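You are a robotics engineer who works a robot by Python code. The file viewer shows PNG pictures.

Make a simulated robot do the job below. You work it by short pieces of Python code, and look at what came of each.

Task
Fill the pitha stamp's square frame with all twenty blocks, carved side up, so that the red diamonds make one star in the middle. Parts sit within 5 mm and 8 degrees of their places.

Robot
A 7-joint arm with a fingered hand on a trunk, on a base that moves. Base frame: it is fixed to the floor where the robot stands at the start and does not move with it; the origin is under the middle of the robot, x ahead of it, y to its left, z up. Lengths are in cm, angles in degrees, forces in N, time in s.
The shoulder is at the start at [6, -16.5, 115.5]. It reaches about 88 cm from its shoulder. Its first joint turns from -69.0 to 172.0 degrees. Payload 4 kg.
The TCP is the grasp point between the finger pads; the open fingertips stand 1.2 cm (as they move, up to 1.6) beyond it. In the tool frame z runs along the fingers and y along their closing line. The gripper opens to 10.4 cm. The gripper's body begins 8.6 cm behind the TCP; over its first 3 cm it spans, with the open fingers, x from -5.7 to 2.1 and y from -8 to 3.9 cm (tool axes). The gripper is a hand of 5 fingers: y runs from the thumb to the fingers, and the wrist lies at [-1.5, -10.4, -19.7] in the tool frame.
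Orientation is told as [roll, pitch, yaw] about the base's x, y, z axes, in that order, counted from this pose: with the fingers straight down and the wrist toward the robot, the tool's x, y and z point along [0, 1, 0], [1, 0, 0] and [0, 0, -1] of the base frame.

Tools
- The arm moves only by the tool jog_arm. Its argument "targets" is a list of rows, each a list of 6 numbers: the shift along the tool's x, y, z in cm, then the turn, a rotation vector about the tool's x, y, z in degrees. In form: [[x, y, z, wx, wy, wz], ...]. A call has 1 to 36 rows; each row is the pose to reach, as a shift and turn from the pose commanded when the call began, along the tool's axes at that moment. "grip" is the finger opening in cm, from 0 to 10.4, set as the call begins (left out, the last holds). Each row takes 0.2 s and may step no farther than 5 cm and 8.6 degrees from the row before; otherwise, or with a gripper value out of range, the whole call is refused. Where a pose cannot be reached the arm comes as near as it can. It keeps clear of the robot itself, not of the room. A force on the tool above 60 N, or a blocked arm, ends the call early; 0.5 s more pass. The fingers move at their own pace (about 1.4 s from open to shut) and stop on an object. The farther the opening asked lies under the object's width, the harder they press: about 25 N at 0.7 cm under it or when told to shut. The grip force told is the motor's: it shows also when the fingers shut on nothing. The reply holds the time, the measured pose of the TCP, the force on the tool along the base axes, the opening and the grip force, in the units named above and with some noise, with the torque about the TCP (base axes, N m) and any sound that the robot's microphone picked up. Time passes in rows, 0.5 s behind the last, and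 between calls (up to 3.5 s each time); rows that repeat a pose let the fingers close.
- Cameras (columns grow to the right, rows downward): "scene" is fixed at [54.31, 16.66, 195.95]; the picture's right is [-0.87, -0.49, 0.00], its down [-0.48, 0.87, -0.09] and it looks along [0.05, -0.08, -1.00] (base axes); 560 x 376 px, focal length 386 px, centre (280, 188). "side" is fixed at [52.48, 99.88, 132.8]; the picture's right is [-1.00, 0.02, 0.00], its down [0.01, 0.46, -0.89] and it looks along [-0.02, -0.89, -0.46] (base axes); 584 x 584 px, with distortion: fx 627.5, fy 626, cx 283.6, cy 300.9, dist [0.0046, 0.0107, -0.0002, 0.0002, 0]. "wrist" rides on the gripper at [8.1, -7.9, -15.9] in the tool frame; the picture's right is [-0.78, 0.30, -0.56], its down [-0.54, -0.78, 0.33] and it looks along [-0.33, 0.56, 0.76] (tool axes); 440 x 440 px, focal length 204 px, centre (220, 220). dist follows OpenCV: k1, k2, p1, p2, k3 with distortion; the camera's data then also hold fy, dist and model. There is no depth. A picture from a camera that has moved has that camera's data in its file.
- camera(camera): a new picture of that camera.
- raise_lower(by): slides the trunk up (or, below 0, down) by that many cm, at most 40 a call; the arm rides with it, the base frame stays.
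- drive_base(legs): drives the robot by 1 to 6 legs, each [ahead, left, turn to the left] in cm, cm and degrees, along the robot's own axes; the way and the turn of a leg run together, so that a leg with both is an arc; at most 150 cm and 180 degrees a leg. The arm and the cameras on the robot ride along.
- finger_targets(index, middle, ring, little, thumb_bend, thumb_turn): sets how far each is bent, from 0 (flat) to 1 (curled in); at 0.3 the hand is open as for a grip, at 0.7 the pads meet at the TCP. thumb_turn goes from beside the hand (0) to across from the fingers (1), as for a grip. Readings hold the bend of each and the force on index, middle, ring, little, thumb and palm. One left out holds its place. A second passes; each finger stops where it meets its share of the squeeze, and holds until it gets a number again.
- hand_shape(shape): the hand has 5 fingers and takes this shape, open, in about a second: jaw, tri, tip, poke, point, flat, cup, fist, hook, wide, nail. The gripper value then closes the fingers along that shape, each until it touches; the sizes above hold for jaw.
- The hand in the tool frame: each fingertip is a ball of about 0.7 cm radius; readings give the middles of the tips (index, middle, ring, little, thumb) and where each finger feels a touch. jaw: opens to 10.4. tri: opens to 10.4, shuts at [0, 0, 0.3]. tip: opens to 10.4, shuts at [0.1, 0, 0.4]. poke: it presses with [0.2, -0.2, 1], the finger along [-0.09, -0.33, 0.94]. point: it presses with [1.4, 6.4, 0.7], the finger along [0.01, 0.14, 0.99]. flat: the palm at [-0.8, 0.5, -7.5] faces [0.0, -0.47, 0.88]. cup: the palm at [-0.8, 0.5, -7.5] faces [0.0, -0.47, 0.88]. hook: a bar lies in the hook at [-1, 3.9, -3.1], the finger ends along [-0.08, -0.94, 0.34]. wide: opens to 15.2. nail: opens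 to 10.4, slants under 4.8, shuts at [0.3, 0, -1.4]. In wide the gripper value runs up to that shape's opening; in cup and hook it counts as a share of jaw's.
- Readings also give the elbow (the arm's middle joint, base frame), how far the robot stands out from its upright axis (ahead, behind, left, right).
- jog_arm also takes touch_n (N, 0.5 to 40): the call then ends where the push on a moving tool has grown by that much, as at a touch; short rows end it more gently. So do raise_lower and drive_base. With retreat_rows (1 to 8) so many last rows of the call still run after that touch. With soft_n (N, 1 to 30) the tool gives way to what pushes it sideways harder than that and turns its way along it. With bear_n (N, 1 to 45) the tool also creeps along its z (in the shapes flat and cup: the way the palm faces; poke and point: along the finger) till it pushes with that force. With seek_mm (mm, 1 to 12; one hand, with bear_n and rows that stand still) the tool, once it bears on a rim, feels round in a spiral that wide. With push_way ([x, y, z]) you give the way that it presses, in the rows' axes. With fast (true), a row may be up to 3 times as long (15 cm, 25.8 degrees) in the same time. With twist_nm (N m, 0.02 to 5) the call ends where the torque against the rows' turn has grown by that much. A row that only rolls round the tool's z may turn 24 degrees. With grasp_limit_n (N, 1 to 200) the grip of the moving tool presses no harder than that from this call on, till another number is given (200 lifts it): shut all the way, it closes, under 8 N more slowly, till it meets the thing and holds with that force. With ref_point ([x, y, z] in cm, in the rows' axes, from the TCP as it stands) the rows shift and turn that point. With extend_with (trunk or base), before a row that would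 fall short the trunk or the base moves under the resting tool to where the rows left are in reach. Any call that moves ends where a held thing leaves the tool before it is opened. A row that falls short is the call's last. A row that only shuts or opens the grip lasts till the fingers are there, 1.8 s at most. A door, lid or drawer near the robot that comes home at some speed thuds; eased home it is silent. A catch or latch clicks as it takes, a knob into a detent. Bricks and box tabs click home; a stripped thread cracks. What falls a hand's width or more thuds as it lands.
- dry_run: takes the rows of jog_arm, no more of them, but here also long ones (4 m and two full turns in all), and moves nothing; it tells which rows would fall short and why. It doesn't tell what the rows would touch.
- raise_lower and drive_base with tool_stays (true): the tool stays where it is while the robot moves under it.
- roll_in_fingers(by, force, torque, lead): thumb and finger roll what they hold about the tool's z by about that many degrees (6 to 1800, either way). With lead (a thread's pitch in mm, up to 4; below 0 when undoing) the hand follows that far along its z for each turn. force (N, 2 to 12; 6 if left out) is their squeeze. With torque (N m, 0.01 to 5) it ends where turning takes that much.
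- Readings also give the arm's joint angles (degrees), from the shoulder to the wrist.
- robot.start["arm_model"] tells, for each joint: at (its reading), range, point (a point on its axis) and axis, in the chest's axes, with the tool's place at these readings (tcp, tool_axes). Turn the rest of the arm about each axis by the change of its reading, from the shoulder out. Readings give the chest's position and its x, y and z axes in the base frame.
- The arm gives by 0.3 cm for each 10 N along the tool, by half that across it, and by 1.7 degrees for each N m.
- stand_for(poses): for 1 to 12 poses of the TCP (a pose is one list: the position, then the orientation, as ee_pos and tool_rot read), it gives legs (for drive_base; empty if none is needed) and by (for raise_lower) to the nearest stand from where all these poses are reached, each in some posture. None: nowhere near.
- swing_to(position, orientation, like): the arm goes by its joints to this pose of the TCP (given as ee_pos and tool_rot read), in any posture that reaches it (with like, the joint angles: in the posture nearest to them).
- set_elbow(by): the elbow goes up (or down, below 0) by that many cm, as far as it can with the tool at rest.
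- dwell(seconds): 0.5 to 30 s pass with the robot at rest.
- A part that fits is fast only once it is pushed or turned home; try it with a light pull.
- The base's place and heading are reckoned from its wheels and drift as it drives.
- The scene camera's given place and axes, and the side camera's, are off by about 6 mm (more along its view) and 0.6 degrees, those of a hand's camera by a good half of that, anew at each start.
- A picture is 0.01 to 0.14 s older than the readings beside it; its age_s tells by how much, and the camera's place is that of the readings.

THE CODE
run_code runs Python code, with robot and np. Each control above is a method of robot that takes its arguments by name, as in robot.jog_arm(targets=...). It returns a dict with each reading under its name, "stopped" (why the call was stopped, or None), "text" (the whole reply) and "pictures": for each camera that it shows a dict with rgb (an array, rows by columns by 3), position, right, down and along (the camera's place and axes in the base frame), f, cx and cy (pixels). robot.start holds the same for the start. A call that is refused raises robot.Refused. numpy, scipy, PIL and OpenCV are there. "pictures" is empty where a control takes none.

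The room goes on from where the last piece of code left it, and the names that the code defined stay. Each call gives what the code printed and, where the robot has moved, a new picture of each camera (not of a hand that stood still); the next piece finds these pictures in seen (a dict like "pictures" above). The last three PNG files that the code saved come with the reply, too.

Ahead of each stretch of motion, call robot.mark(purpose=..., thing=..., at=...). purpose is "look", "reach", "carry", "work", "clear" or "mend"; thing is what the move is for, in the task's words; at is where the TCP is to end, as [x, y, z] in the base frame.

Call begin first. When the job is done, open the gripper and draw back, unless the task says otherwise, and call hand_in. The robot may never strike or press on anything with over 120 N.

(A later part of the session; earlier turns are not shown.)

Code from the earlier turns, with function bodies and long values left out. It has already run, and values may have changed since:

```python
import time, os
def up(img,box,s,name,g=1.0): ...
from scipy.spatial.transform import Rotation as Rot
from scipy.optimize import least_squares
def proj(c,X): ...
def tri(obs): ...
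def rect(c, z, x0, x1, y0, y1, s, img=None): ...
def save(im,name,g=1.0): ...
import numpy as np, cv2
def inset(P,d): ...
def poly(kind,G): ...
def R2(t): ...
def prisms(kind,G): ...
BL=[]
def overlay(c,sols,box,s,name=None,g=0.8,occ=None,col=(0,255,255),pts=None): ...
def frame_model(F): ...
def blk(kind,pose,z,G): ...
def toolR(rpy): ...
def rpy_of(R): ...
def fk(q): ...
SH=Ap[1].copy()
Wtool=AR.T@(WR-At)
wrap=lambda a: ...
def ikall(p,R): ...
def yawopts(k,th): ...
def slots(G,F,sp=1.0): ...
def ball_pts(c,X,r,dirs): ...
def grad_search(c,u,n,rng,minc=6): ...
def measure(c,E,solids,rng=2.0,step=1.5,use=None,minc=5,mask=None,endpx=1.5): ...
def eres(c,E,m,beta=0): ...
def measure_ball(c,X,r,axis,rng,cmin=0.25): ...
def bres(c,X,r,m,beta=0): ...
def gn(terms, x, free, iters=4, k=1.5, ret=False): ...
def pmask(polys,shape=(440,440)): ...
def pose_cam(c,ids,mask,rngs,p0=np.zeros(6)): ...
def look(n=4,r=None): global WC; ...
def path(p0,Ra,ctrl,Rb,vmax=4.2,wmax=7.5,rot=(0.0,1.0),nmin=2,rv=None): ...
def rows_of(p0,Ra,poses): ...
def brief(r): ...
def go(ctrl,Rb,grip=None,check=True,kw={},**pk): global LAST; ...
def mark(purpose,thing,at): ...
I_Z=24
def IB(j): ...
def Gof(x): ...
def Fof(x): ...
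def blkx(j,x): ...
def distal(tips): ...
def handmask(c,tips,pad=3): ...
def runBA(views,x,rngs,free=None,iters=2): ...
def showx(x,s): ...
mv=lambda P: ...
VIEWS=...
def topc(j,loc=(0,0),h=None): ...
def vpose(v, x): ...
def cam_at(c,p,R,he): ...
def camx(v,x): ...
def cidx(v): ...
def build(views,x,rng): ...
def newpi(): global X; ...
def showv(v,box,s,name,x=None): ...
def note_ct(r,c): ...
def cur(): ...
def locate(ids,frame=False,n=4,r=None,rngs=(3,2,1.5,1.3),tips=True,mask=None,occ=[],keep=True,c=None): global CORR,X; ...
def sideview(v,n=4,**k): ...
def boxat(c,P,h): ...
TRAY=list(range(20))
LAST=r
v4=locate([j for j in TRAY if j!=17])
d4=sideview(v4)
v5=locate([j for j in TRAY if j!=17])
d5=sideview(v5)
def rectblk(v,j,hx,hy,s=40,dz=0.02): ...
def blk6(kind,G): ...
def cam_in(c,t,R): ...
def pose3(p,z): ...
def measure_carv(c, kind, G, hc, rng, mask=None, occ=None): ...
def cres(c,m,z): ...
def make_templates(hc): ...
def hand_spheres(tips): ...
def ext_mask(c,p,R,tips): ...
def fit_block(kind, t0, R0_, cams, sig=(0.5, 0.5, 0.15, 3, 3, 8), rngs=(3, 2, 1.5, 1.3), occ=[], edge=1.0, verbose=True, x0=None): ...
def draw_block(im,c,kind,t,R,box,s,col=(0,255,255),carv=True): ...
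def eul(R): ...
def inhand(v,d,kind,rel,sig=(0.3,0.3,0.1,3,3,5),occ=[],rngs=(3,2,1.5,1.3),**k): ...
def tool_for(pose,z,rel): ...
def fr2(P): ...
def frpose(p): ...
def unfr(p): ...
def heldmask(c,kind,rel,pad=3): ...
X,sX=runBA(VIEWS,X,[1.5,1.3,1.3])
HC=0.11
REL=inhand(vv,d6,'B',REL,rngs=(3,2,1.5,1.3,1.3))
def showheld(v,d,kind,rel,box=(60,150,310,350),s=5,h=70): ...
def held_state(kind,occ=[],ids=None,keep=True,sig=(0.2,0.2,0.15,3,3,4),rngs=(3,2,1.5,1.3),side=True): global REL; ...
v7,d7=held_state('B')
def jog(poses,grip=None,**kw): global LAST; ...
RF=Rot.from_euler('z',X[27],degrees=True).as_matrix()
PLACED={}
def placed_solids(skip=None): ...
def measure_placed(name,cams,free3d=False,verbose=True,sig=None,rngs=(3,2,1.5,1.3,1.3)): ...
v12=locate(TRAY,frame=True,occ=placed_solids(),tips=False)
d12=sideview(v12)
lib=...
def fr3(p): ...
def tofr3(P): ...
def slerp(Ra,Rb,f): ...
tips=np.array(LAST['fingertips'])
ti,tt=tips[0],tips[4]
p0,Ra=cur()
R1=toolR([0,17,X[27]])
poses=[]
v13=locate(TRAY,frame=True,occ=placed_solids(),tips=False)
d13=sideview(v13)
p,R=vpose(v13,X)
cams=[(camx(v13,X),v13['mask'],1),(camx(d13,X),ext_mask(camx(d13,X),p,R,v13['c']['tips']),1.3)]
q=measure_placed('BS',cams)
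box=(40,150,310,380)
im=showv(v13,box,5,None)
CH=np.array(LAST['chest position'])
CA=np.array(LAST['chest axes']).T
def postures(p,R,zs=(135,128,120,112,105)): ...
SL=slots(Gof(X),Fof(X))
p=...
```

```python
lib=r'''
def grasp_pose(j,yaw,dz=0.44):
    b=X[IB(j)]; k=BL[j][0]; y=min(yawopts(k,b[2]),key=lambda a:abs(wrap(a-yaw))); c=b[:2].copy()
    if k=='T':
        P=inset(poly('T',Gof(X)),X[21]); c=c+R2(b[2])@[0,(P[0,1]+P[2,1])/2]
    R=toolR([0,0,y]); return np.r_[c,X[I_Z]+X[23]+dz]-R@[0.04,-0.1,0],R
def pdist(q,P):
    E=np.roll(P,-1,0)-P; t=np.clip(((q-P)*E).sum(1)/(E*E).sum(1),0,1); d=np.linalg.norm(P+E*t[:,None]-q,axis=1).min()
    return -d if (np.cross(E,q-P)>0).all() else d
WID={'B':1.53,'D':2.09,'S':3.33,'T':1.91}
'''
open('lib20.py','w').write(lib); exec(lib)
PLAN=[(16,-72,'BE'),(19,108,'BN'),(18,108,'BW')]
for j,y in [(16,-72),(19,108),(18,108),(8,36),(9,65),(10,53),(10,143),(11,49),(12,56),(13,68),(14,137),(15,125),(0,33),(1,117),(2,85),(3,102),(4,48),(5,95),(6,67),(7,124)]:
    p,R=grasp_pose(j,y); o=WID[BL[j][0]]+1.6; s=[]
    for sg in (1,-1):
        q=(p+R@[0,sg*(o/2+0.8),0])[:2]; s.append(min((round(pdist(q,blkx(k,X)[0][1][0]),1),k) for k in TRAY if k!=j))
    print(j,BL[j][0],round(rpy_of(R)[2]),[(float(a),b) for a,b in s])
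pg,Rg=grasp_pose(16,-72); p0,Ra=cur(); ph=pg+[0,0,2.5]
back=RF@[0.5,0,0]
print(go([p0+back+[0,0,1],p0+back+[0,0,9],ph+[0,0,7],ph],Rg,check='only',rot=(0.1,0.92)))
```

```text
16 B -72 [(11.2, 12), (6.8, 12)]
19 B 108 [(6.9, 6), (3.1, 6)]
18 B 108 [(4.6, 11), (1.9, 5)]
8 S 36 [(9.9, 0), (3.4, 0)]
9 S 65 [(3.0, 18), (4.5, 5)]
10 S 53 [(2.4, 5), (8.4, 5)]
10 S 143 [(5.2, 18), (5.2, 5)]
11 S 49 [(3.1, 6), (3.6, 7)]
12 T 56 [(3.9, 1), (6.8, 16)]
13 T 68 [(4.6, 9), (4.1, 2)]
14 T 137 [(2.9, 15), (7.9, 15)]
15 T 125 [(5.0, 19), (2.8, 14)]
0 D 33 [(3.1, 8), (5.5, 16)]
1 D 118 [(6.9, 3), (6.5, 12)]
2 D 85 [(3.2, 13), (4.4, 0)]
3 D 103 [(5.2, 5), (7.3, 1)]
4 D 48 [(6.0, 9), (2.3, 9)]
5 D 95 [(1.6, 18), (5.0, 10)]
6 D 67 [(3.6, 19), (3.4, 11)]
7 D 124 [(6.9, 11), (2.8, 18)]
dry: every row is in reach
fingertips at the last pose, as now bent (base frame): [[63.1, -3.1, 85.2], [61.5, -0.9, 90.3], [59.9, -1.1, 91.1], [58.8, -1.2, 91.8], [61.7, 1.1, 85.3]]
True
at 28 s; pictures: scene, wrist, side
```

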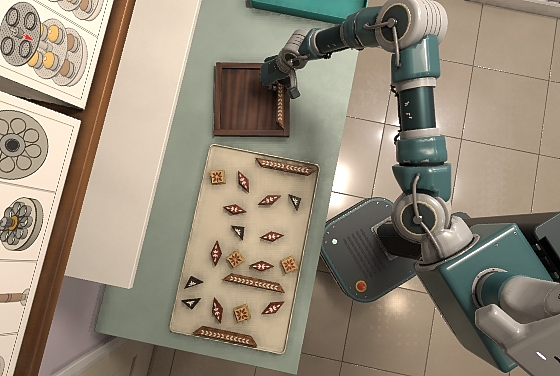

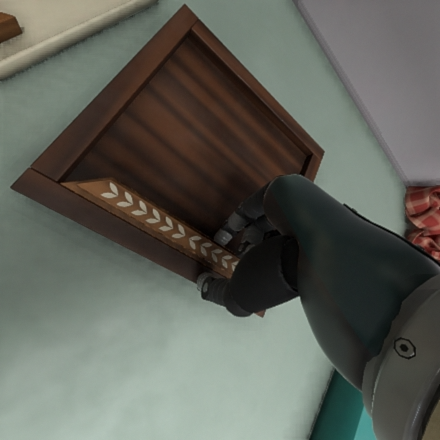

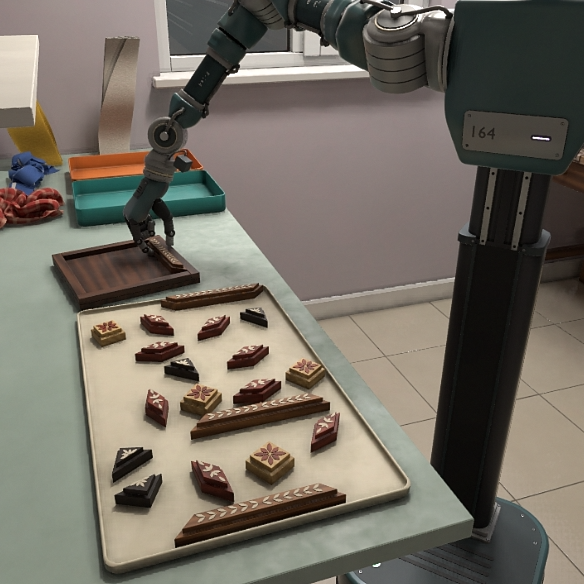

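```python
lib=r'''
def rounded(W,rad):
    W=[np.array(w,float) for w in W]; out=[W[0]]
    for i in range(1,len(W)-1):
        a,b,c=W[i-1],W[i],W[i+1]; la,lc=np.linalg.norm(a-b),np.linalg.norm(c-b); ra,rc=rad[i-1]
        ra=min(ra,la*(1 if i==1 else 0.5)); rc=min(rc,lc*(1 if i==len(W)-2 else 0.5))
        s,e=b+(a-b)/la*ra,b+(c-b)/lc*rc
        out+=[(1-u)**2*s+2*u*(1-u)*b+u*u*e for u in np.linspace(0,1,40)]
    out.append(W[-1]); out=np.array(out); d=np.r_[0,np.cumsum(np.linalg.norm(np.diff(out,axis=0),axis=1)+1e-9)]
    s=np.linspace(0,d[-1],600); return np.stack([np.interp(s,d,out[:,k]) for k in range(3)],1),s
def timed(P,s,Ra,Rb,r0=2.0,r1=1.0,vmax=4.3,wmax=8.0,rv=None,hold=1):
    if rv is None:
        ea,eb=rpy_of(Ra),rpy_of(Rb); de=eb-ea
    ang=np.linalg.norm(de); f=np.clip((s-r0)/(s[-1]-r0-r1),0,1); f=0.8*f+0.2*f*f*(3-2*f)
    slow=np.minimum(vmax,0.9+0.75*np.minimum(s,s[-1]-s))[1:]
    cost=np.r_[0,np.cumsum(np.maximum(np.diff(s)/slow,np.diff(f)*ang/wmax))]
    N=int(np.ceil(cost[-1]+0.6)); assert N+hold<=36,N
    v=np.ones(N); v[0]=0.75; v[-1]=0.65; cc=np.cumsum(v)/v.sum()*cost[-1]
    out=[(np.array([np.interp(x,cost,P[:,k]) for k in range(3)]),toolR(ea+de*np.interp(x,cost,f))) for x in cc]
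    return out+[out[-1]]*hold
def transit(pb,Rb,ztop,grip=None,pre=None,dry=False,via=[],**k):
    p0,Ra=cur(); W=[p0]; rad=[]; a=p0
    if pre is not None: a=p0+pre; W.append(a); rad.append((0.3,0.5))
    W+=[np.r_[a[:2],ztop]]+list(via)+[np.r_[pb[:2],ztop],pb]; rad+=[(max(ztop-a[2]-1.8,0.5),9)]+[(12,12)]*len(via)+[(9,max(ztop-pb[2]-0.8,0.5))]
    poses=timed(*rounded(W,rad),Ra,Rb,**k)
    d=robot.dry_run(targets=rows_of(p0,Ra,poses)); ok=d['text'].startswith('every row is in reach')
    if not ok or dry: print(d['text'][:700])
    if dry: return poses
    if not ok: raise RuntimeError('dry run failed')
    return jog(poses,grip=grip)
def brief(r):
    print('  t',r['time'],'stop' if r['stopped'] else '',r['stopped'] or '','F',r['contact_force'],r.get('mean force',''),'gap',r['finger_gap'],'ff',r['finger forces'][0],r['finger forces'][4],'q',np.round(r['joint angles']),'elb',np.round(r['elbow']),'chz',r['chest position'][2])
    extra=[l for l in r['text'].split('\n') if l.split(':')[0] not in ('time','ee_pos','tool_rot','contact_force','ft_torque','finger_gap','grip_force','shape','bend','finger forces','fingertips','joint angles','elbow','trunk travel left (down, up)','robot x, y, heading','stands out','chest position','chest axes','mean force',"joints allow a turn about the tool's z of") and not l.startswith('stopped in')]
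    if extra: print('  ',extra)
def err_to(p,R):
    q,Q=cur(); e=R.T@(q-p); print('  error in tool axes',e,np.degrees(Rot.from_matrix(R.T@Q).as_rotvec())); return e
'''
open('lib21.py','w').write(lib); exec(lib)
ph=pg+[0,0,2.2]
mark('reach','border strip',ph)
r=transit(ph,Rg,88.5,grip=3.4,pre=RF@[0.35,0,0.3],r0=3)
v14=locate(TRAY,frame=False); err_to(ph,Rg)
showv(v14,(0,100,440,440),3,'a.png')
```

```text
17 rows
  t 33.8   F [0.0, 0.2, -0.3]  gap 3.41 ff 0.0 0.0 q [  82.   95. -122.  130.   58.  -97.  174.] elb [ 61. -18. 122.] chz 122.97
locate [-0.07 -0.23 -0.14  0.09  0.28  0.15] +- [0.   0.   0.01 0.06 0.04 0.01] med 0.52 n 865
  error in tool axes [-0.28 -0.16  0.1 ] [ 0.2  -0.56 -0.36]
at 34 s; pictures: scene, wrist, side, a.png
```

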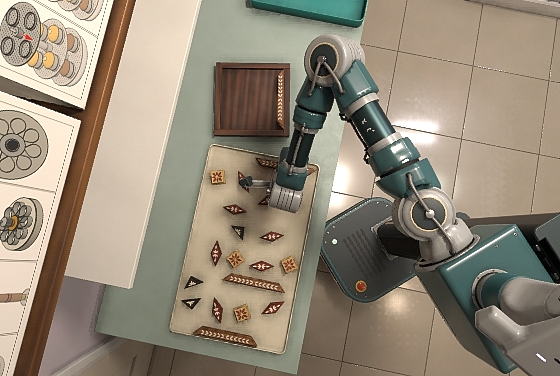

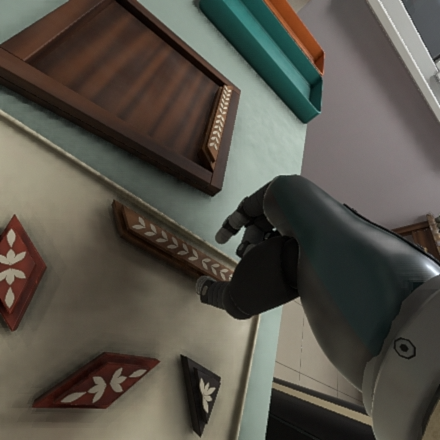

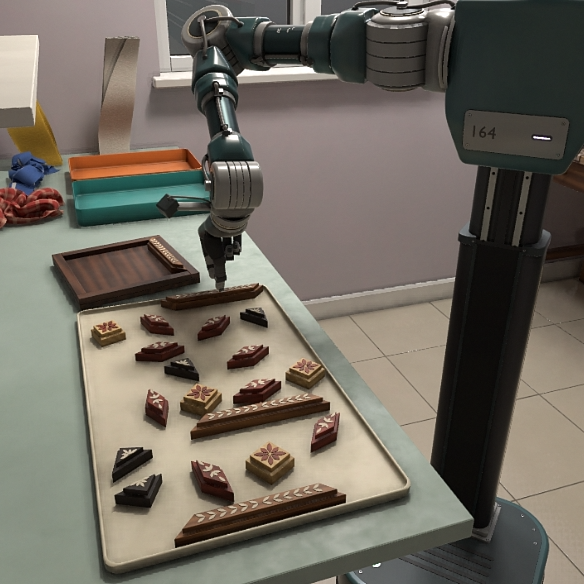

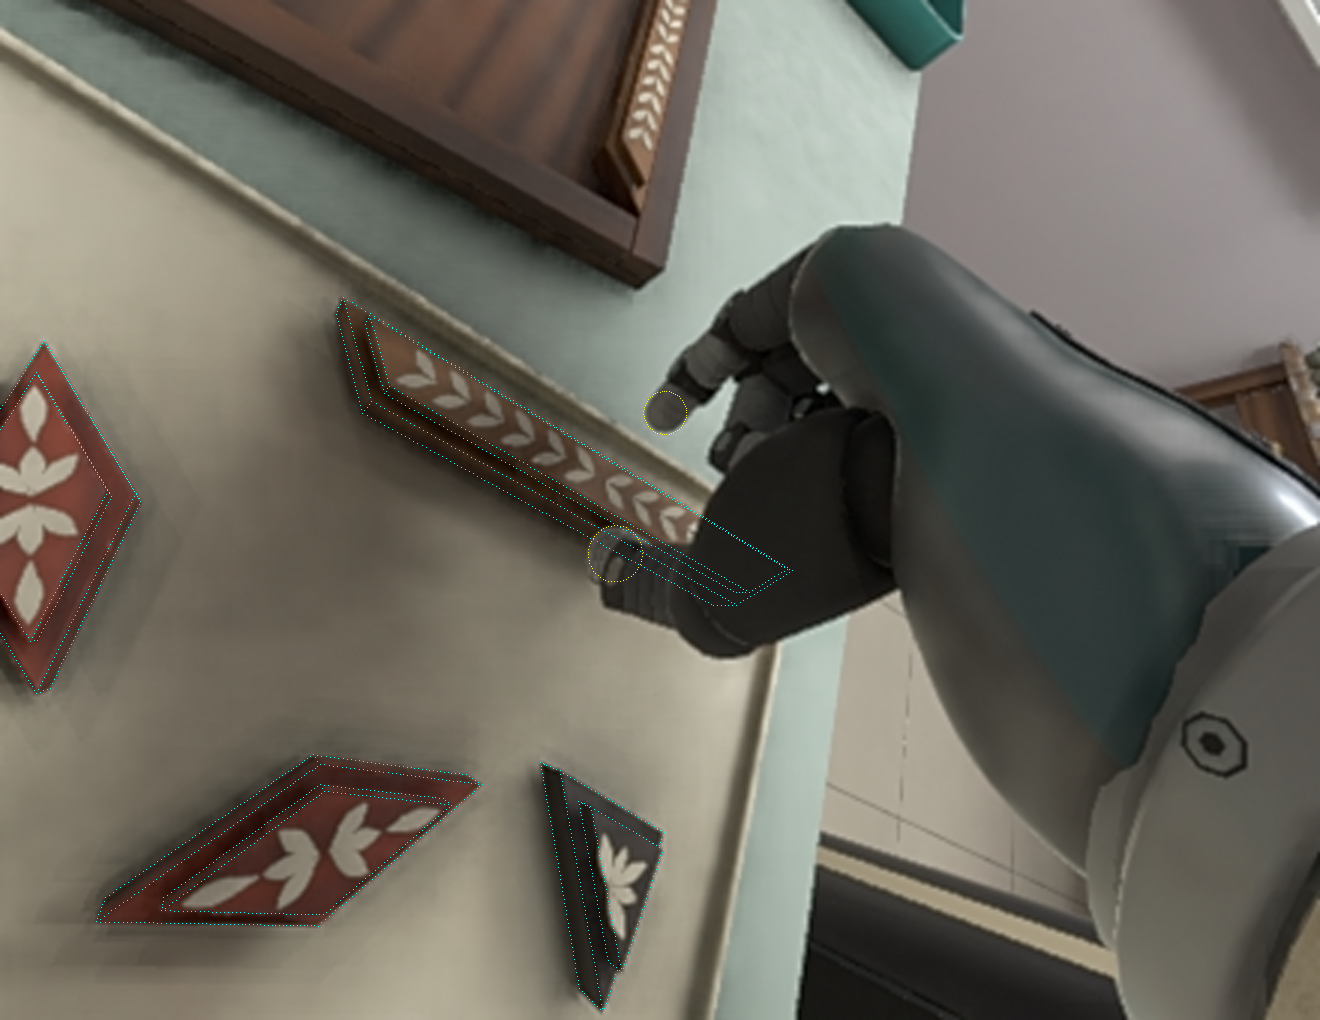

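```python
lib=r'''
def fit_frame(cams,rngs=(2,1.5,1.3)):
    F0=Fof(X); y=np.zeros(3); occ=placed_solids()
    def FF(y): return dict(F0,x=F0['x']+y[0],y=F0['y']+y[1],th=F0['th']+y[2])
    for rng in rngs:
        fs,fE=frame_model(FF(y)); T=[]
        for c,mask,k in cams:
            m=measure(c,fE,fs+occ,rng,mask=mask,step=3)
            if m is not None: T.append(((lambda y,c=c,m=m,k=k: eres(c,frame_model(FF(y))[1],m)/(0.25*k)),range(3),True))
        y=gn(T,y,range(3),iters=2)
    return y
'''
open('lib22.py','w').write(lib); exec(lib)
d14=sideview(v14); print('frame shift, side',fit_frame([(camx(d14,X),None,1)]),'before',fit_frame([(camx(VIEWS[0],X),None,1)]),'wrist',fit_frame([(camx(v14,X),v14['mask'],1)]))
v14['frame']=True; v14['occ']=placed_solids()
t=time.time(); X,sX=runBA(VIEWS,X,[1.5,1.3]); showx(X,sX); CORR=X[v14['pi']].copy(); print(time.time()-t)
for v in VIEWS:
    if v['kind']=='w': print(X[v['pi']])
pg,Rg=grasp_pose(16,-72); err_to(pg,Rg)
```

```text
frame shift, side [ 0.   -0.    0.07] before [0.   0.01 0.07] wrist [-0.03  0.09  0.24]
1.5 med 0.51 he [-0.58  0.42  0.7   0.05  0.18  0.06] G [ 4.2   2.41  0.06  0.44  1.29  2.01 80.63]
1.3 med 0.47 he [-0.57  0.44  0.72  0.02  0.17  0.09] G [ 4.2   2.42  0.05  0.44  1.28  2.01 80.62]
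he [-0.572  0.436  0.721  0.023  0.168  0.094] +- [0.015 0.013 0.018 0.029 0.029 0.05 ]
side [ 0.098 -0.51  -0.455  0.056  0.051  0.153] +- [0.087 0.084 0.05  0.01  0.012 0.048]
scene [ 0.212 -0.449 -0.198 -0.76  -0.613  0.015] +- [0.312 0.188 0.101 0.09  0.154 0.05 ]
G,zt [ 4.197  2.416  0.055  0.438  1.279  2.013 80.621] +- [0.004 0.003 0.001 0.001 0.002 0.002 0.027]
F [ 81.499 -14.369  28.385  11.344   9.622  80.203  81.255  82.32 ] +- [0.028 0.028 0.048 0.01  0.008 0.028 0.028 0.027]
r,beta [ 0.659  0.758 -0.027  0.094  0.081] +- [0.007 0.007 0.013 0.012 0.028]
8.688442468643188
[-0.1   0.07 -0.05 -0.05  0.13 -0.01]
[ 0.03  0.01  0.06 -0.06  0.05 -0.05]
[ 0.09  0.03  0.09 -0.06  0.   -0.03]
[-0.05  0.05 -0.06 -0.08  0.1  -0.06]
[ 0.01 -0.02 -0.05 -0.    0.08 -0.14]
[ 0.03 -0.01  0.01 -0.05 -0.    0.01]
[-0.   -0.09 -0.01  0.01 -0.06 -0.04]
[ 0.03  0.05  0.09  0.03 -0.02  0.09]
[-0.07 -0.06 -0.08  0.03 -0.05 -0.01]
[ 0.08  0.1  -0.02  0.08 -0.05  0.09]
[0.1  0.07 0.1  0.06 0.01 0.17]
[-0.03 -0.1   0.02  0.11  0.05 -0.  ]
[-0.13 -0.09 -0.1  -0.11  0.04 -0.1 ]
  error in tool axes [-0.33 -0.25 -2.13] [-0.07 -0.4  -0.16]
at 34 s; pictures: none, as the robot has not moved
```

```python
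lib=r'''
NAME={'B':'border strip','D':'red diamond','S':'corner square','T':'black triangle'}
def descend(pb,Rb,n=4,hold=1,**kw):
    p0,Ra=cur(); zs={3:[0.4,0.8,1],4:[0.25,0.6,0.88,1],5:[0.15,0.42,0.7,0.9,1],6:[0.1,0.3,0.55,0.78,0.93,1]}[n]; ls=np.minimum(1,np.array(zs)/0.5)
    poses=[(np.r_[p0[:2]+(pb-p0)[:2]*l,p0[2]+(pb-p0)[2]*z],slerp(Ra,Rb,l)) for z,l in zip(zs,ls)]
    return jog(poses+[poses[-1]]*hold,**kw)
def pick(j,yaw,force=8,dz=0.44):
    global REL,HELD
    k=BL[j][0]; pg,Rg=grasp_pose(j,yaw,dz); mark('reach',NAME[k],pg)
    descend(pg,Rg); v=locate(TRAY,n=3,frame=len(TRAY)<8,occ=placed_solids()); e=err_to(pg,Rg); p0,Ra=cur()
    if np.abs(e).max()>0.45: raise RuntimeError('off target')
    jog([(pg,Rg) if np.abs(e).max()>0.06 else (p0,Ra)]*7,grip=0,grasp_limit_n=force)
    TRAY.remove(j); HELD=j
    c=look(3,LAST); t,Rb=pose3(X[IB(j)],X[I_Z]); rel=(Rg.T@(t-pg),Rg.T@Rb)
    v=locate(TRAY,c=c,mask=heldmask(c,k,rel),tips=False,keep=False,frame=len(TRAY)<8,occ=placed_solids()); d=sideview(v,2); err_to(pg,Rg)
    p,R=vpose(v,X); rel=(R.T@(t-p),R.T@Rb)
    REL=inhand(dict(v,mask=handmask(c,c['tips'])),d,k,rel,sig=(0.3,0.3,0.05,2,2,6))
    showheld(v,d,k,REL,box=(90,180,290,330) if k=='B' else (160,215,280,315),s=6 if k=='B' else 9,h=40)
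    return v,d
'''
open('lib23.py','w').write(lib); exec(lib)
CARV=make_templates(HC)
v15,d15=pick(16,-72)
```

```text
D 136
S 152
T 70
B 462
5 rows
  t 35.1   F [-0.5, 0.0, 0.3]  gap 3.41 ff 0.1 0.0 q [ 100.   96. -143.  128.   55.  -95.  173.] elb [ 61. -18. 121.] chz 122.72
locate [-0.06 -0.1  -0.12 -0.    0.11 -0.06] +- [0.   0.   0.01 0.05 0.03 0.01] med 0.47 n 884
  error in tool axes [ 0.16  0.25 -0.13] [ 0.16 -0.14 -0.14]
7 rows
  t 36.4   F [0.2, 0.8, -0.2]  gap 0.98 ff 5.8 6.2 q [ 100.   96. -143.  128.   55.  -95.  173.] elb [ 61. -18. 121.] chz 122.72
   ['touch: [[0.12, 0.52, 0.54], -, -, -, [0.06, -0.93, 0.55]]', 'out of reach, approached as far as the arm can: row 1 (row 1: joint 3, 7 at its end (1 is at the shoulder); short by 0.5 cm and 1.0 degrees)']
locate [-0.02  0.01 -0.18  0.08  0.2  -0.  ] +- [0.   0.   0.01 0.06 0.04 0.01] med 0.54 n 644
  error in tool axes [ 0.08  0.32 -0.09] [ 0.28 -0.19 -0.17]
 fit B [-0.07 -0.22  0.02  2.03 -0.04  0.  ] +- [0.   0.01 0.01 0.3  0.09 0.09] [(161, 0.74), (224, 0.44), (168, 0.48), (24, 0.66)]
 block at [62.64 -1.06 80.64] [ 2.03 -0.04 18.3 ]  top centre in tool [-0.11 -0.2   0.51]
at 36 s; pictures: scene, wrist, side, a.png, b.png, c.png
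```

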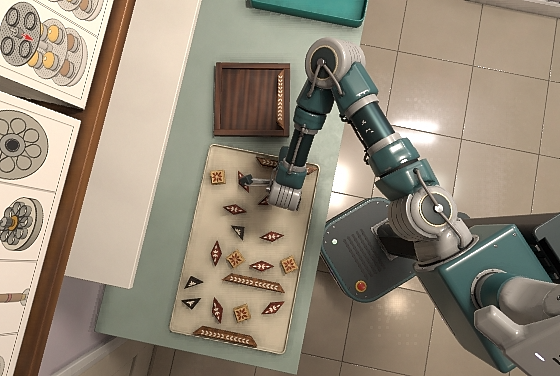

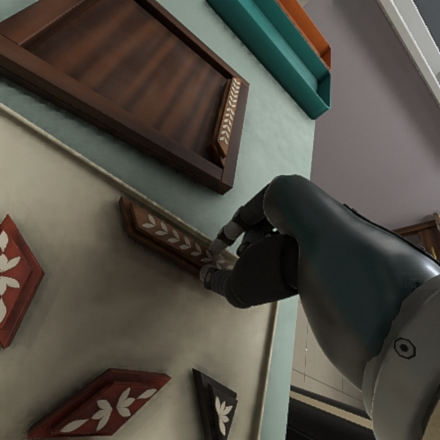

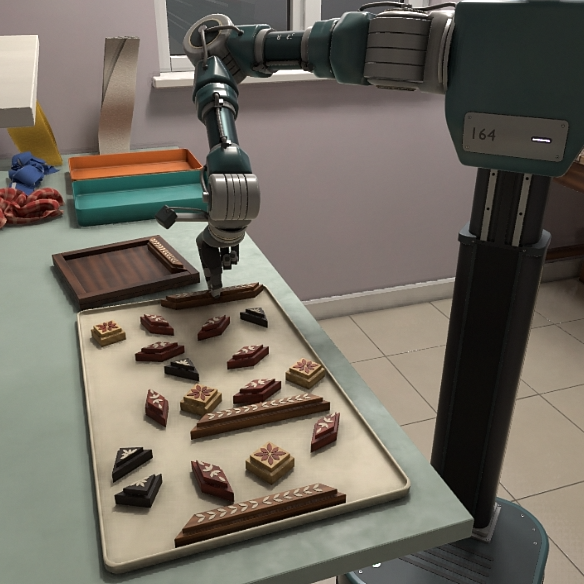

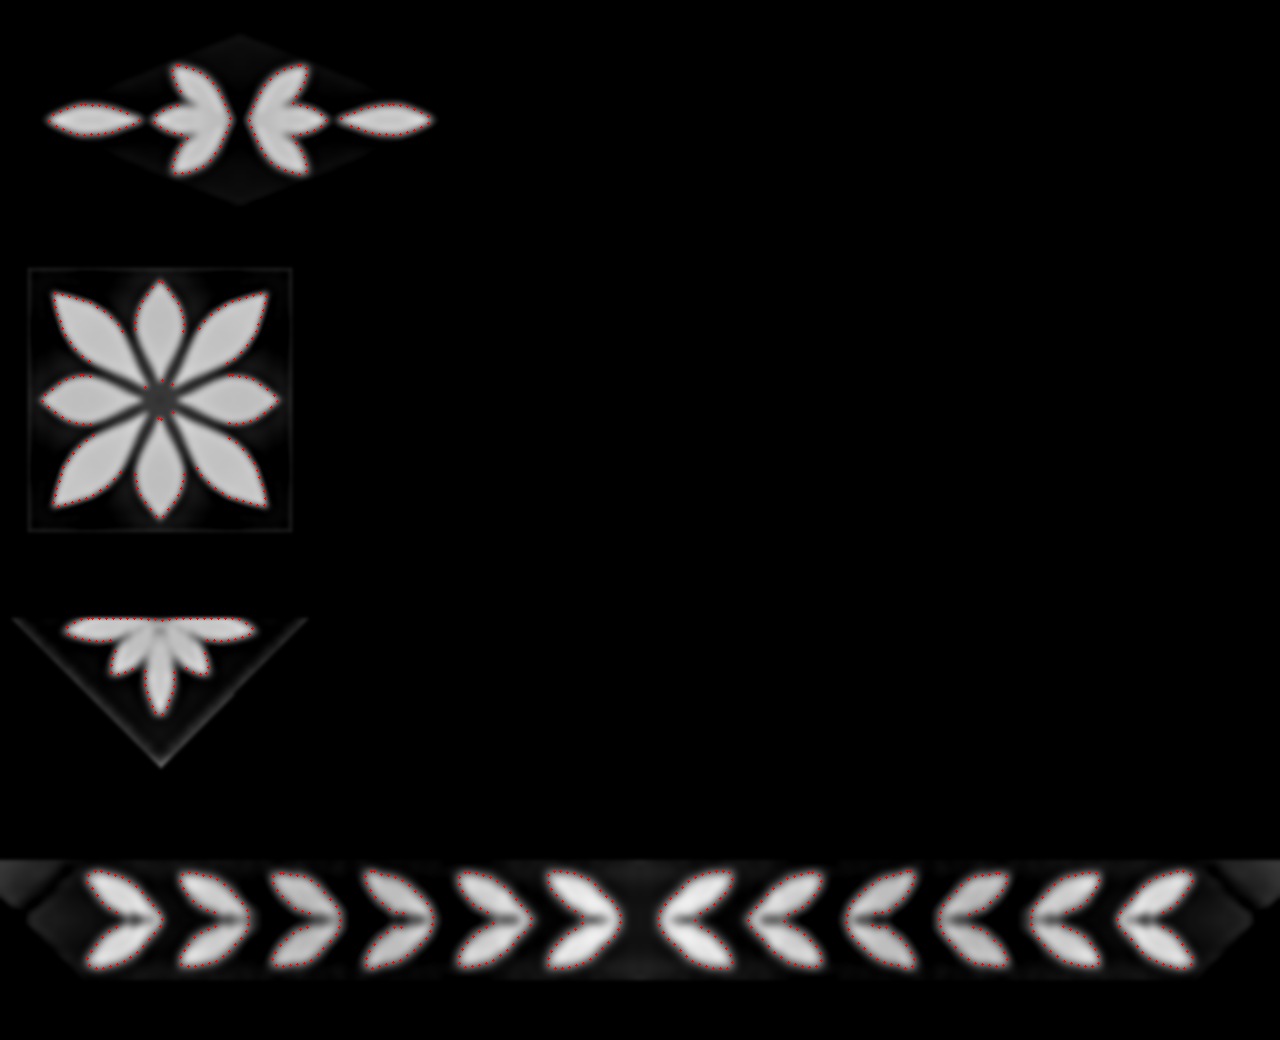

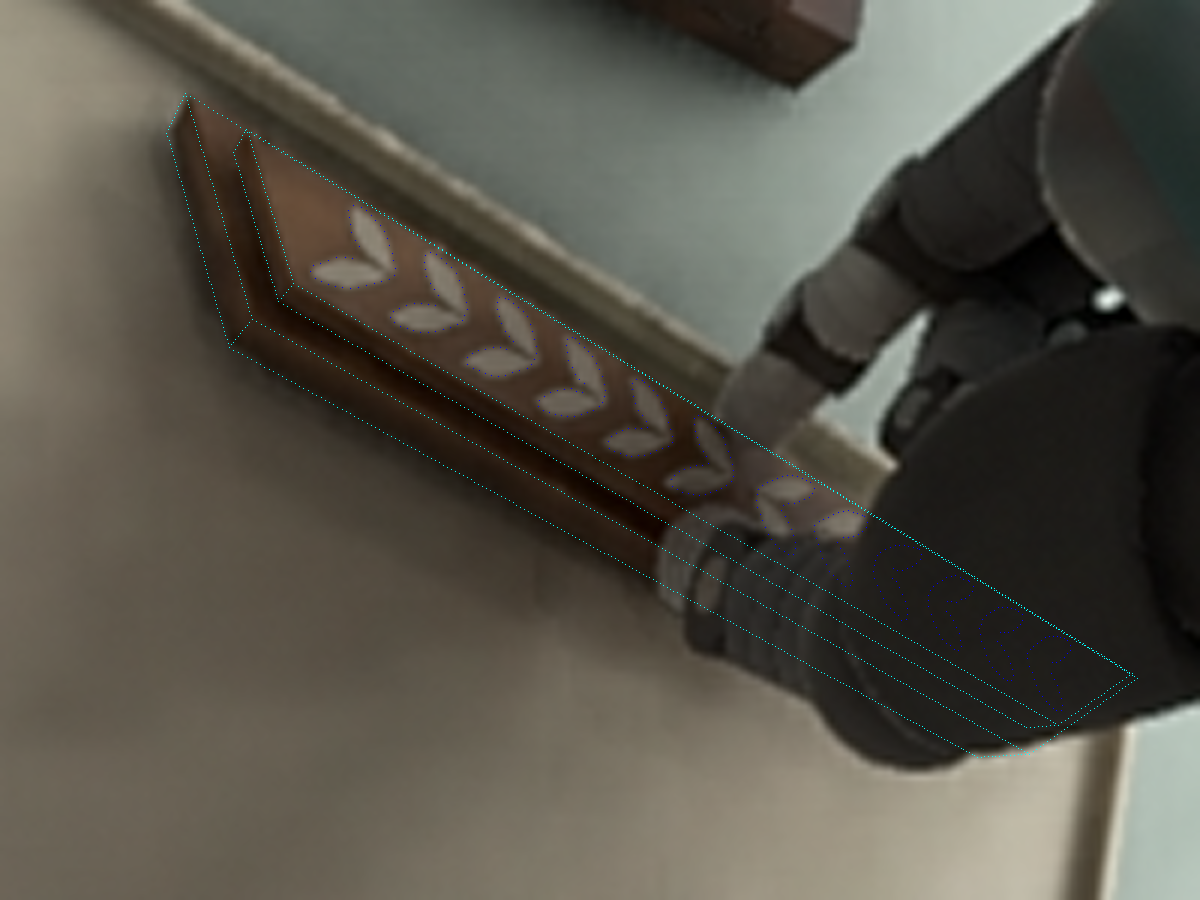

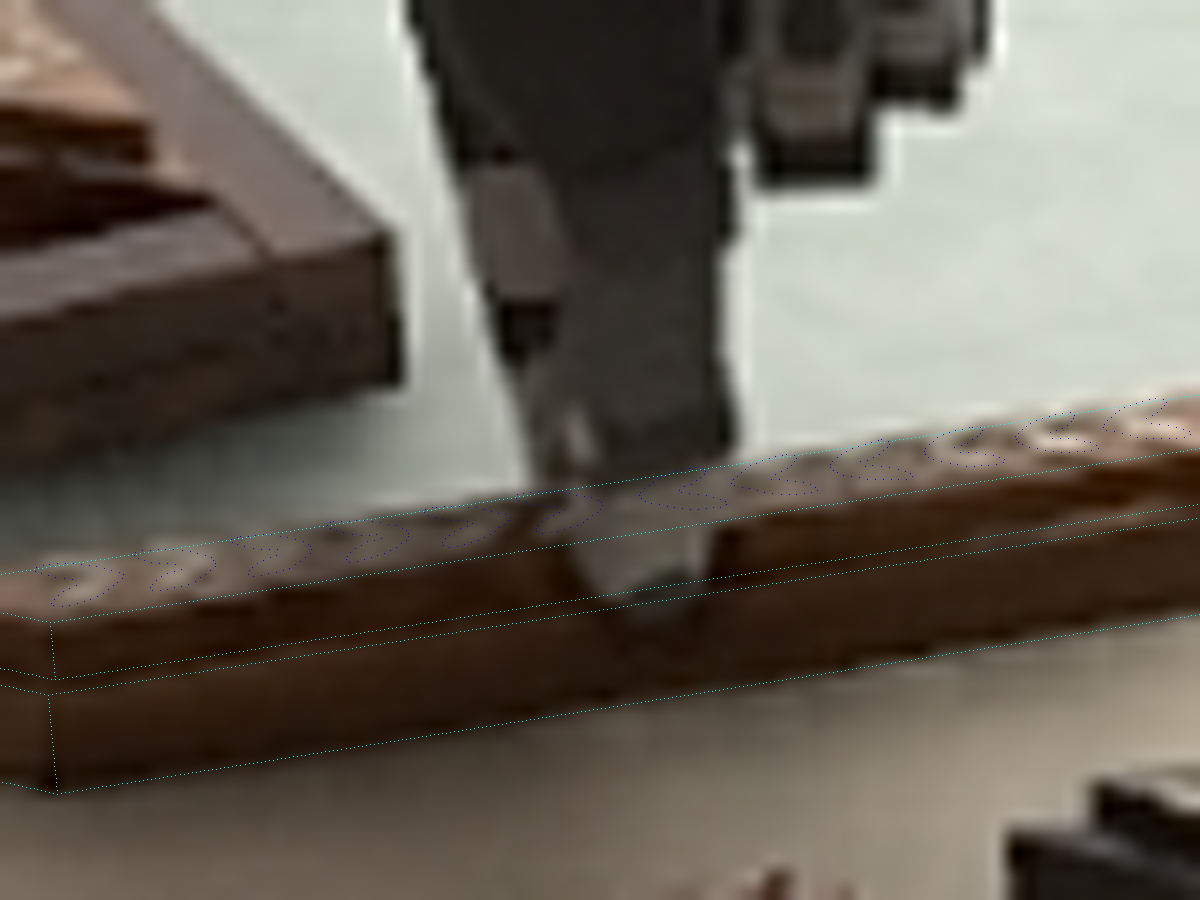

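```python
SL=slots(Gof(X),Fof(X)); ph,Rh=tool_for(unfr([0.1,-8.35,0]),X[31]+2.6,REL); print(ph,rpy_of(Rh))
_=transit(ph,Rh,88.5,dry=True)
mark('carry','border strip',ph)
p0,Ra=cur(); print(robot.dry_run(targets=rows_of(p0,Ra,[(p0+[0,0,z],Ra) for z in (0.4,1.0,1.5)]))['text'][:200])
r=jog([(p0+[0,0,z],Ra) for z in (0.4,1.0,1.5)])
c=look(3,LAST); v=locate(TRAY,c=c,mask=heldmask(c,'B',REL),tips=False,keep=False); d=sideview(v,2); err_to(p0+[0,0,1.5],Ra)
REL=inhand(dict(v,mask=handmask(c,c['tips'])),d,'B',REL,sig=(0.3,0.3,0.2,4,4,6))
```

```text
[ 85.74 -21.77  86.39] [ -0.24  -1.75 -61.44]
every row is in reach
fingertips at the last pose, as now bent (base frame): [[86.5, -22.7, 86.2], [84.8, -21.7, 91.5], [83.3, -22.1, 92.3], [82.3, -22.6, 92.9], [85.2, -20.4, 86.2]]
every row is in reach
fingertips at the last pose, as now bent (base frame): [[63.4, -2.3, 84.4], [62.0, -1.2, 89.7], [60.4, -1.4, 90.5], [59.3, -1.6, 91.1], [62.5, 0.2, 84.5]]
3 rows
  t 37.5   F [0.5, -0.8, 0.1]  gap 0.73 ff 5.6 7.0 q [ 102.   98. -142.  129.   55.  -98.  172.] elb [ 60. -19. 121.] chz 123.08
   ['touch: [[0.11, 0.17, 0.48], -, -, -, [-0.23, -1.21, 0.94]]']
locate [-0.08 -0.07 -0.09  0.1   0.2   0.03] +- [0.   0.   0.01 0.06 0.04 0.01] med 0.50 n 649
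  error in tool axes [ 0.05 -0.03  0.04] [ 0.03  0.02 -0.  ]
 fit B [ 0.08 -0.13  0.09  0.91  0.54 -0.72] +- [0.01 0.01 0.01 0.3  0.14 0.13] [(115, 0.65), (28, 0.57), (139, 0.58), (11, 0.52)]
 block at [62.77 -1.09 82.18] [ 2.97  0.51 17.61]  top centre in tool [-0.03 -0.07  0.43]
at 37 s; pictures: scene, wrist, side
```

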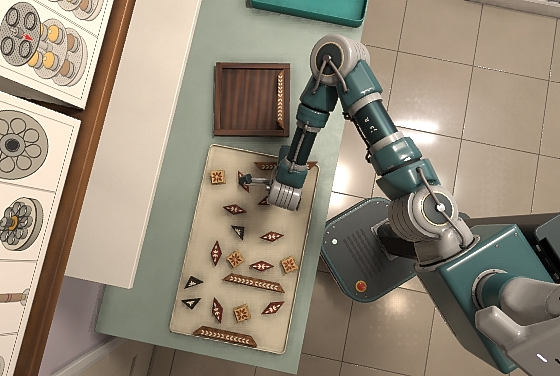

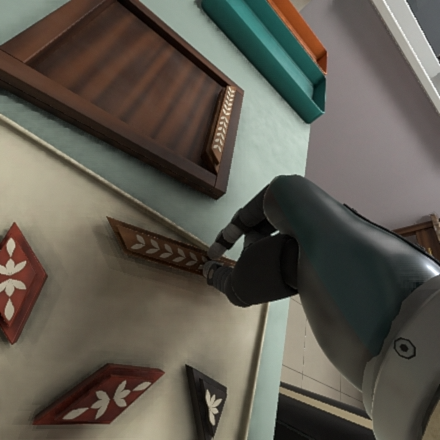

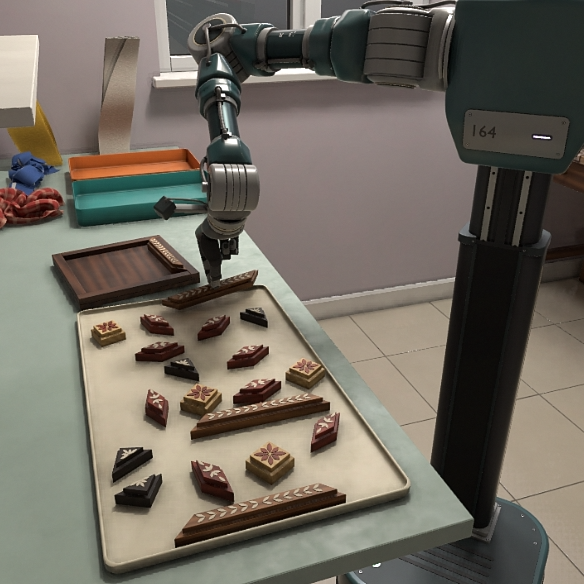

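```python
p,R=vpose(v4,X); t,Rb=pose3(X[IB(17)],X[I_Z]); rel0=(R.T@(t-p),R.T@Rb); print('first grip'); a=inhand(v4,d4,'B',rel0); 
a=inhand(v5,d5,'B',a,rngs=(3,2,1.5,1.3,1.3))
a=inhand(dict(v7,mask=handmask(v7['c'],v7['c']['tips'])),d7,'B',a,rngs=(3,2,1.5,1.3,1.3))
print(LAST['fingertips'],LAST['touch'])
up(c['rgb'],(90,190,290,330),6,'a.png',0.6); up(d['c']['rgb'],(150,255,280,320),10,'b.png',0.6)
im=np.hstack([overlay(camx(q,X),None,(190,230,250,300),8,g=0.5) for q in (v7,v15,v)]); save(im,'c.png')
```

```text
first grip
 fit B [ 0.01 -0.18  0.01  0.3  -0.01  0.14] +- [0.   0.   0.01 0.14 0.09 0.04] [(215, 0.34), (239, 0.41), (96, 0.35), (304, 0.22)]
 block at [73.71 28.11 80.63] [  0.3   -0.01 -73.5 ]  top centre in tool [ 0.03 -0.13  0.4 ]
 fit B [-0.02  0.02  0.08 -1.84 -0.08  1.09] +- [0.   0.   0.01 0.14 0.08 0.04] [(228, 0.35), (225, 0.48), (93, 0.3), (284, 0.23)]
 block at [73.66 28.06 83.72] [ -1.59  -0.05 -72.4 ]  top centre in tool [ 0.05 -0.11  0.31]
 fit B [ 0.01  0.04  0.01 -1.18 -0.11 -1.41] +- [0.   0.01 0.01 0.15 0.15 0.07] [(179, 0.5), (213, 0.35), (50, 0.43), (36, 0.37)]
 block at [ 74.46 -18.15  82.5 ] [  0.56   0.02 -61.53]  top centre in tool [ 0.04 -0.08  0.3 ]
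[[0.08, 0.5, 0.28], [-0.73, -0.4, -5.88], [-2.5, -0.6, -6.35], [-3.61, -0.58, -7.0], [-0.14, -1.14, 0.21]] [[0.11, 0.17, 0.48], None, None, None, [-0.23, -1.21, 0.94]]
at 37 s; pictures: a.png, b.png, c.png
```

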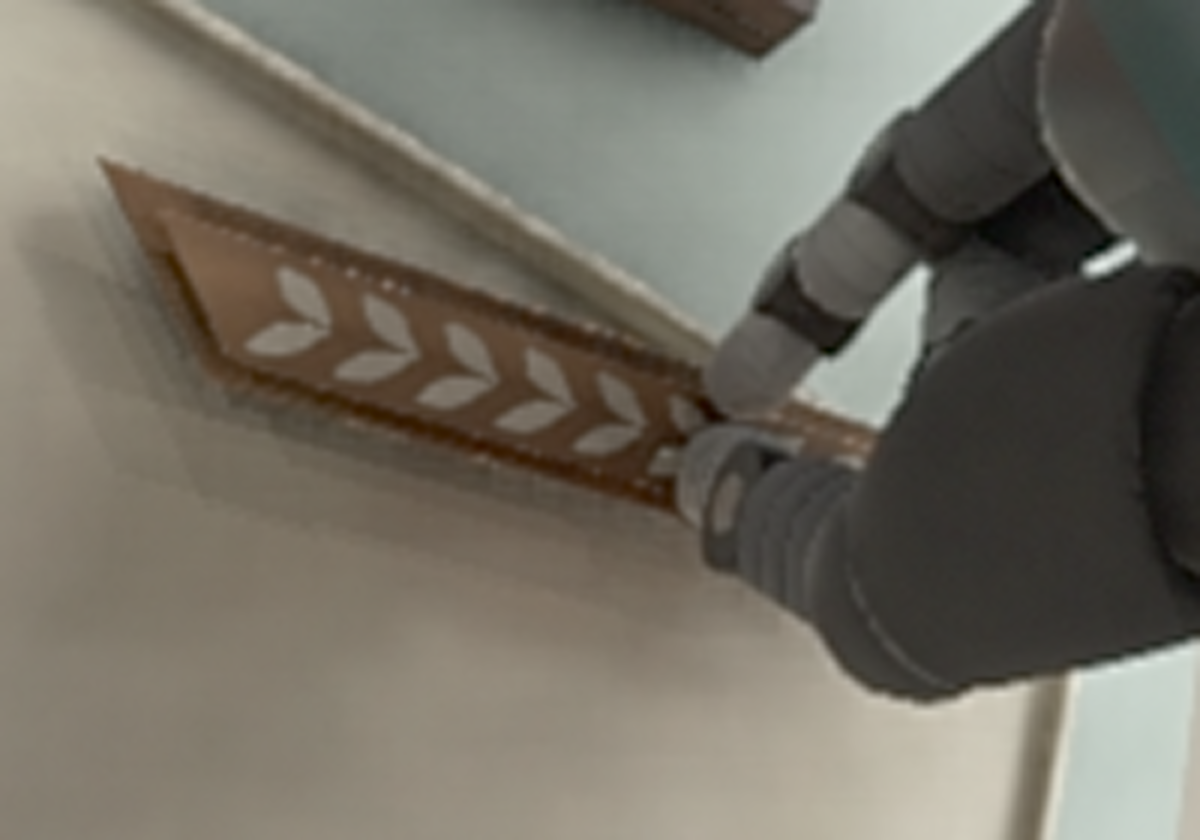

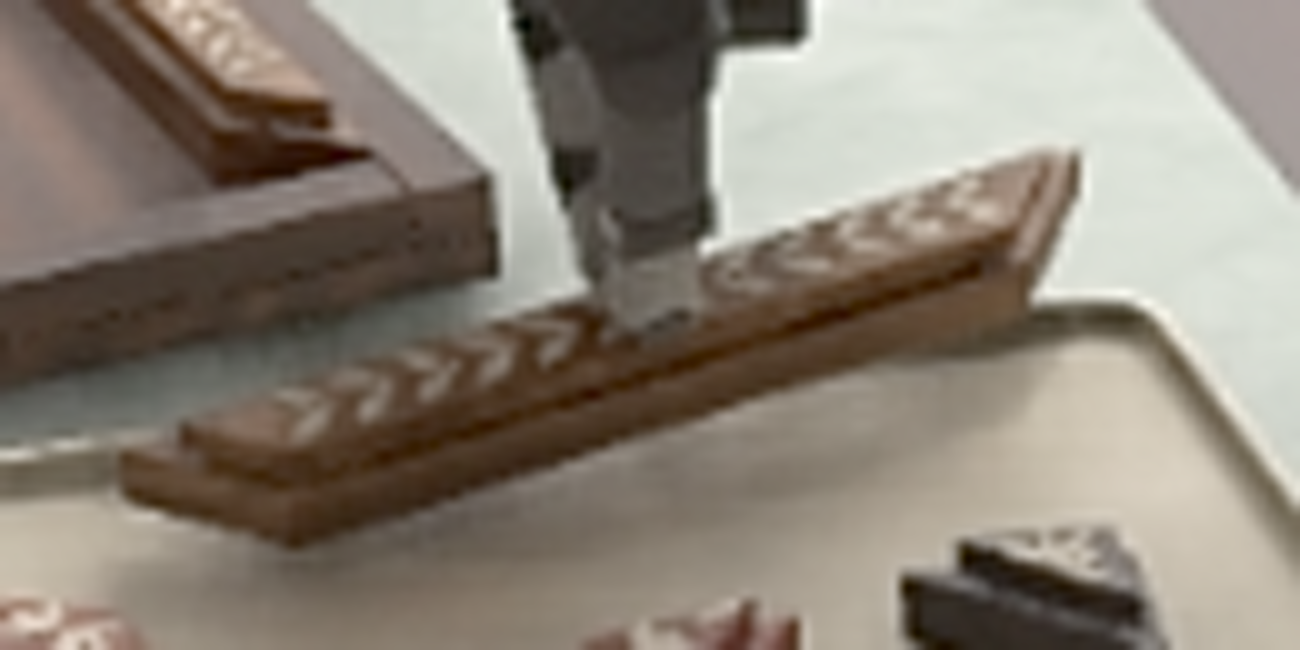

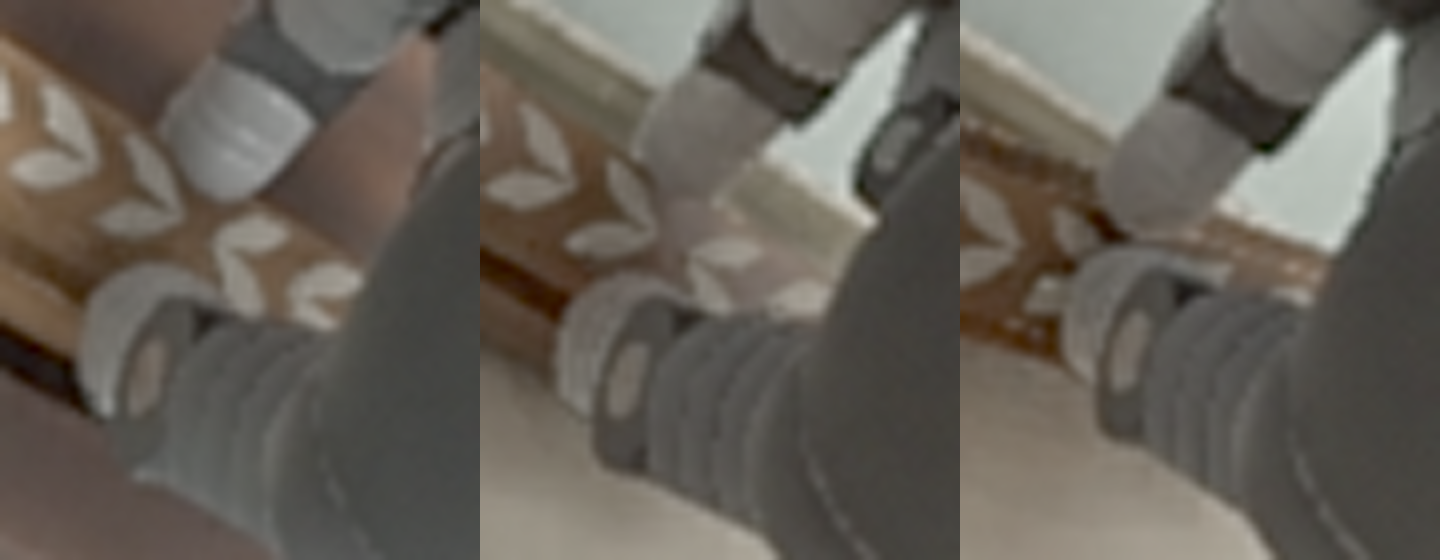

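```python
Gx=Gof(X); (Pb,_,h1),(Pt,_,h2)=prisms('B',Gx)
cw=camx(v,X); cs=camx(d,X)
W_=lambda u:np.array(u)/6+(90,190); S_=lambda u:np.array(u)/10+(150,255)
obs=[(cw,np.r_[Pb[1],h1],W_((101,158))),(cw,np.r_[Pt[1],h2],W_((163,212))),(cw,np.r_[Pt[2],h2],W_((225,362))),
(cs,np.r_[Pb[1],h1],S_((120,452))),(cs,np.r_[Pb[2],0],S_((293,547))),(cs,np.r_[Pb[0],h1],S_((1078,150))),(cs,np.r_[Pb[3],0],S_((1027,322))),(cs,np.r_[Pt[1],h2],S_((181,426)))]
def f(y):
    R=Rot.from_euler('xyz',y[3:],degrees=True).as_matrix(); return np.concatenate([proj(c_,R@P+y[:3])[0]-u for c_,P,u in obs])
o=least_squares(f,[62.7,-1,82,-20,5,20]); print(o.x,o.fun)
t,Rb=fit_block('B',o.x[:3],Rot.from_euler('xyz',o.x[3:],degrees=True).as_matrix(),[(cw,handmask(c,c['tips']),1),(cs,ext_mask(cs,*vpose(v,X),c['tips']),1.3)],sig=(1,1,1,10,10,10))
print(t,eul(Rb)); print(np.c_[Pb,0*Pb[:,0]]@Rb.T+t-[0,0,X[I_Z]]); print('old',blkx(16,X)[0][0][0])
p,R=vpose(v,X); REL=(R.T@(t-p),R.T@Rb); showheld(v,d,'B',REL,box=(90,180,290,330),s=6,h=65)
# tray rim on this side
cS=camx(VIEWS[1],X); cD=camx(VIEWS[0],X)
print(tri([(cS,np.array([848,183])/5+(150,130)),(cD,np.array([1120,300])/5+(40,225))]),tri([(cS,np.array([305,74])/5+(150,130)),(cD,np.array([190,440])/5+(40,225))]))
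save(rect(cS,81.6,45,85,-12,10,25),'a.png')
```

```text
[ 62.76  -1.53  81.87 -24.32   4.41  28.52] [-0.28 -0.48 -1.03 -0.2   1.29  0.28  0.06 -0.04  0.4   0.71  0.76  0.17 -0.25 -0.19 -0.12 -0.1 ]
 fit B [ 0.04 -0.07  0.17  5.57  0.39  0.11] +- [0.   0.   0.01 0.26 0.1  0.04] [(175, 0.71), (198, 0.46), (163, 0.42), (176, 0.27)]
[62.7  -1.35 81.98] [-18.75   4.81  28.48]
[[54.97 -6.78  2.53]
 [71.53  2.2   0.94]
 [68.41  2.99  0.39]
 [55.9  -3.79  1.59]]
old [[54.04 -4.96]
 [71.99  0.97]
 [69.07  2.44]
 [55.51 -2.05]]
(array([53.82, -6.14, 81.32]), [array([-0.2, -0.1]), array([ 0.3, -0. ])]) (array([85.66,  3.93, 81.15]), [array([-0.1, -0. ]), array([0.2, 0. ])])
at 37 s; pictures: b.png, c.png, a.png
```

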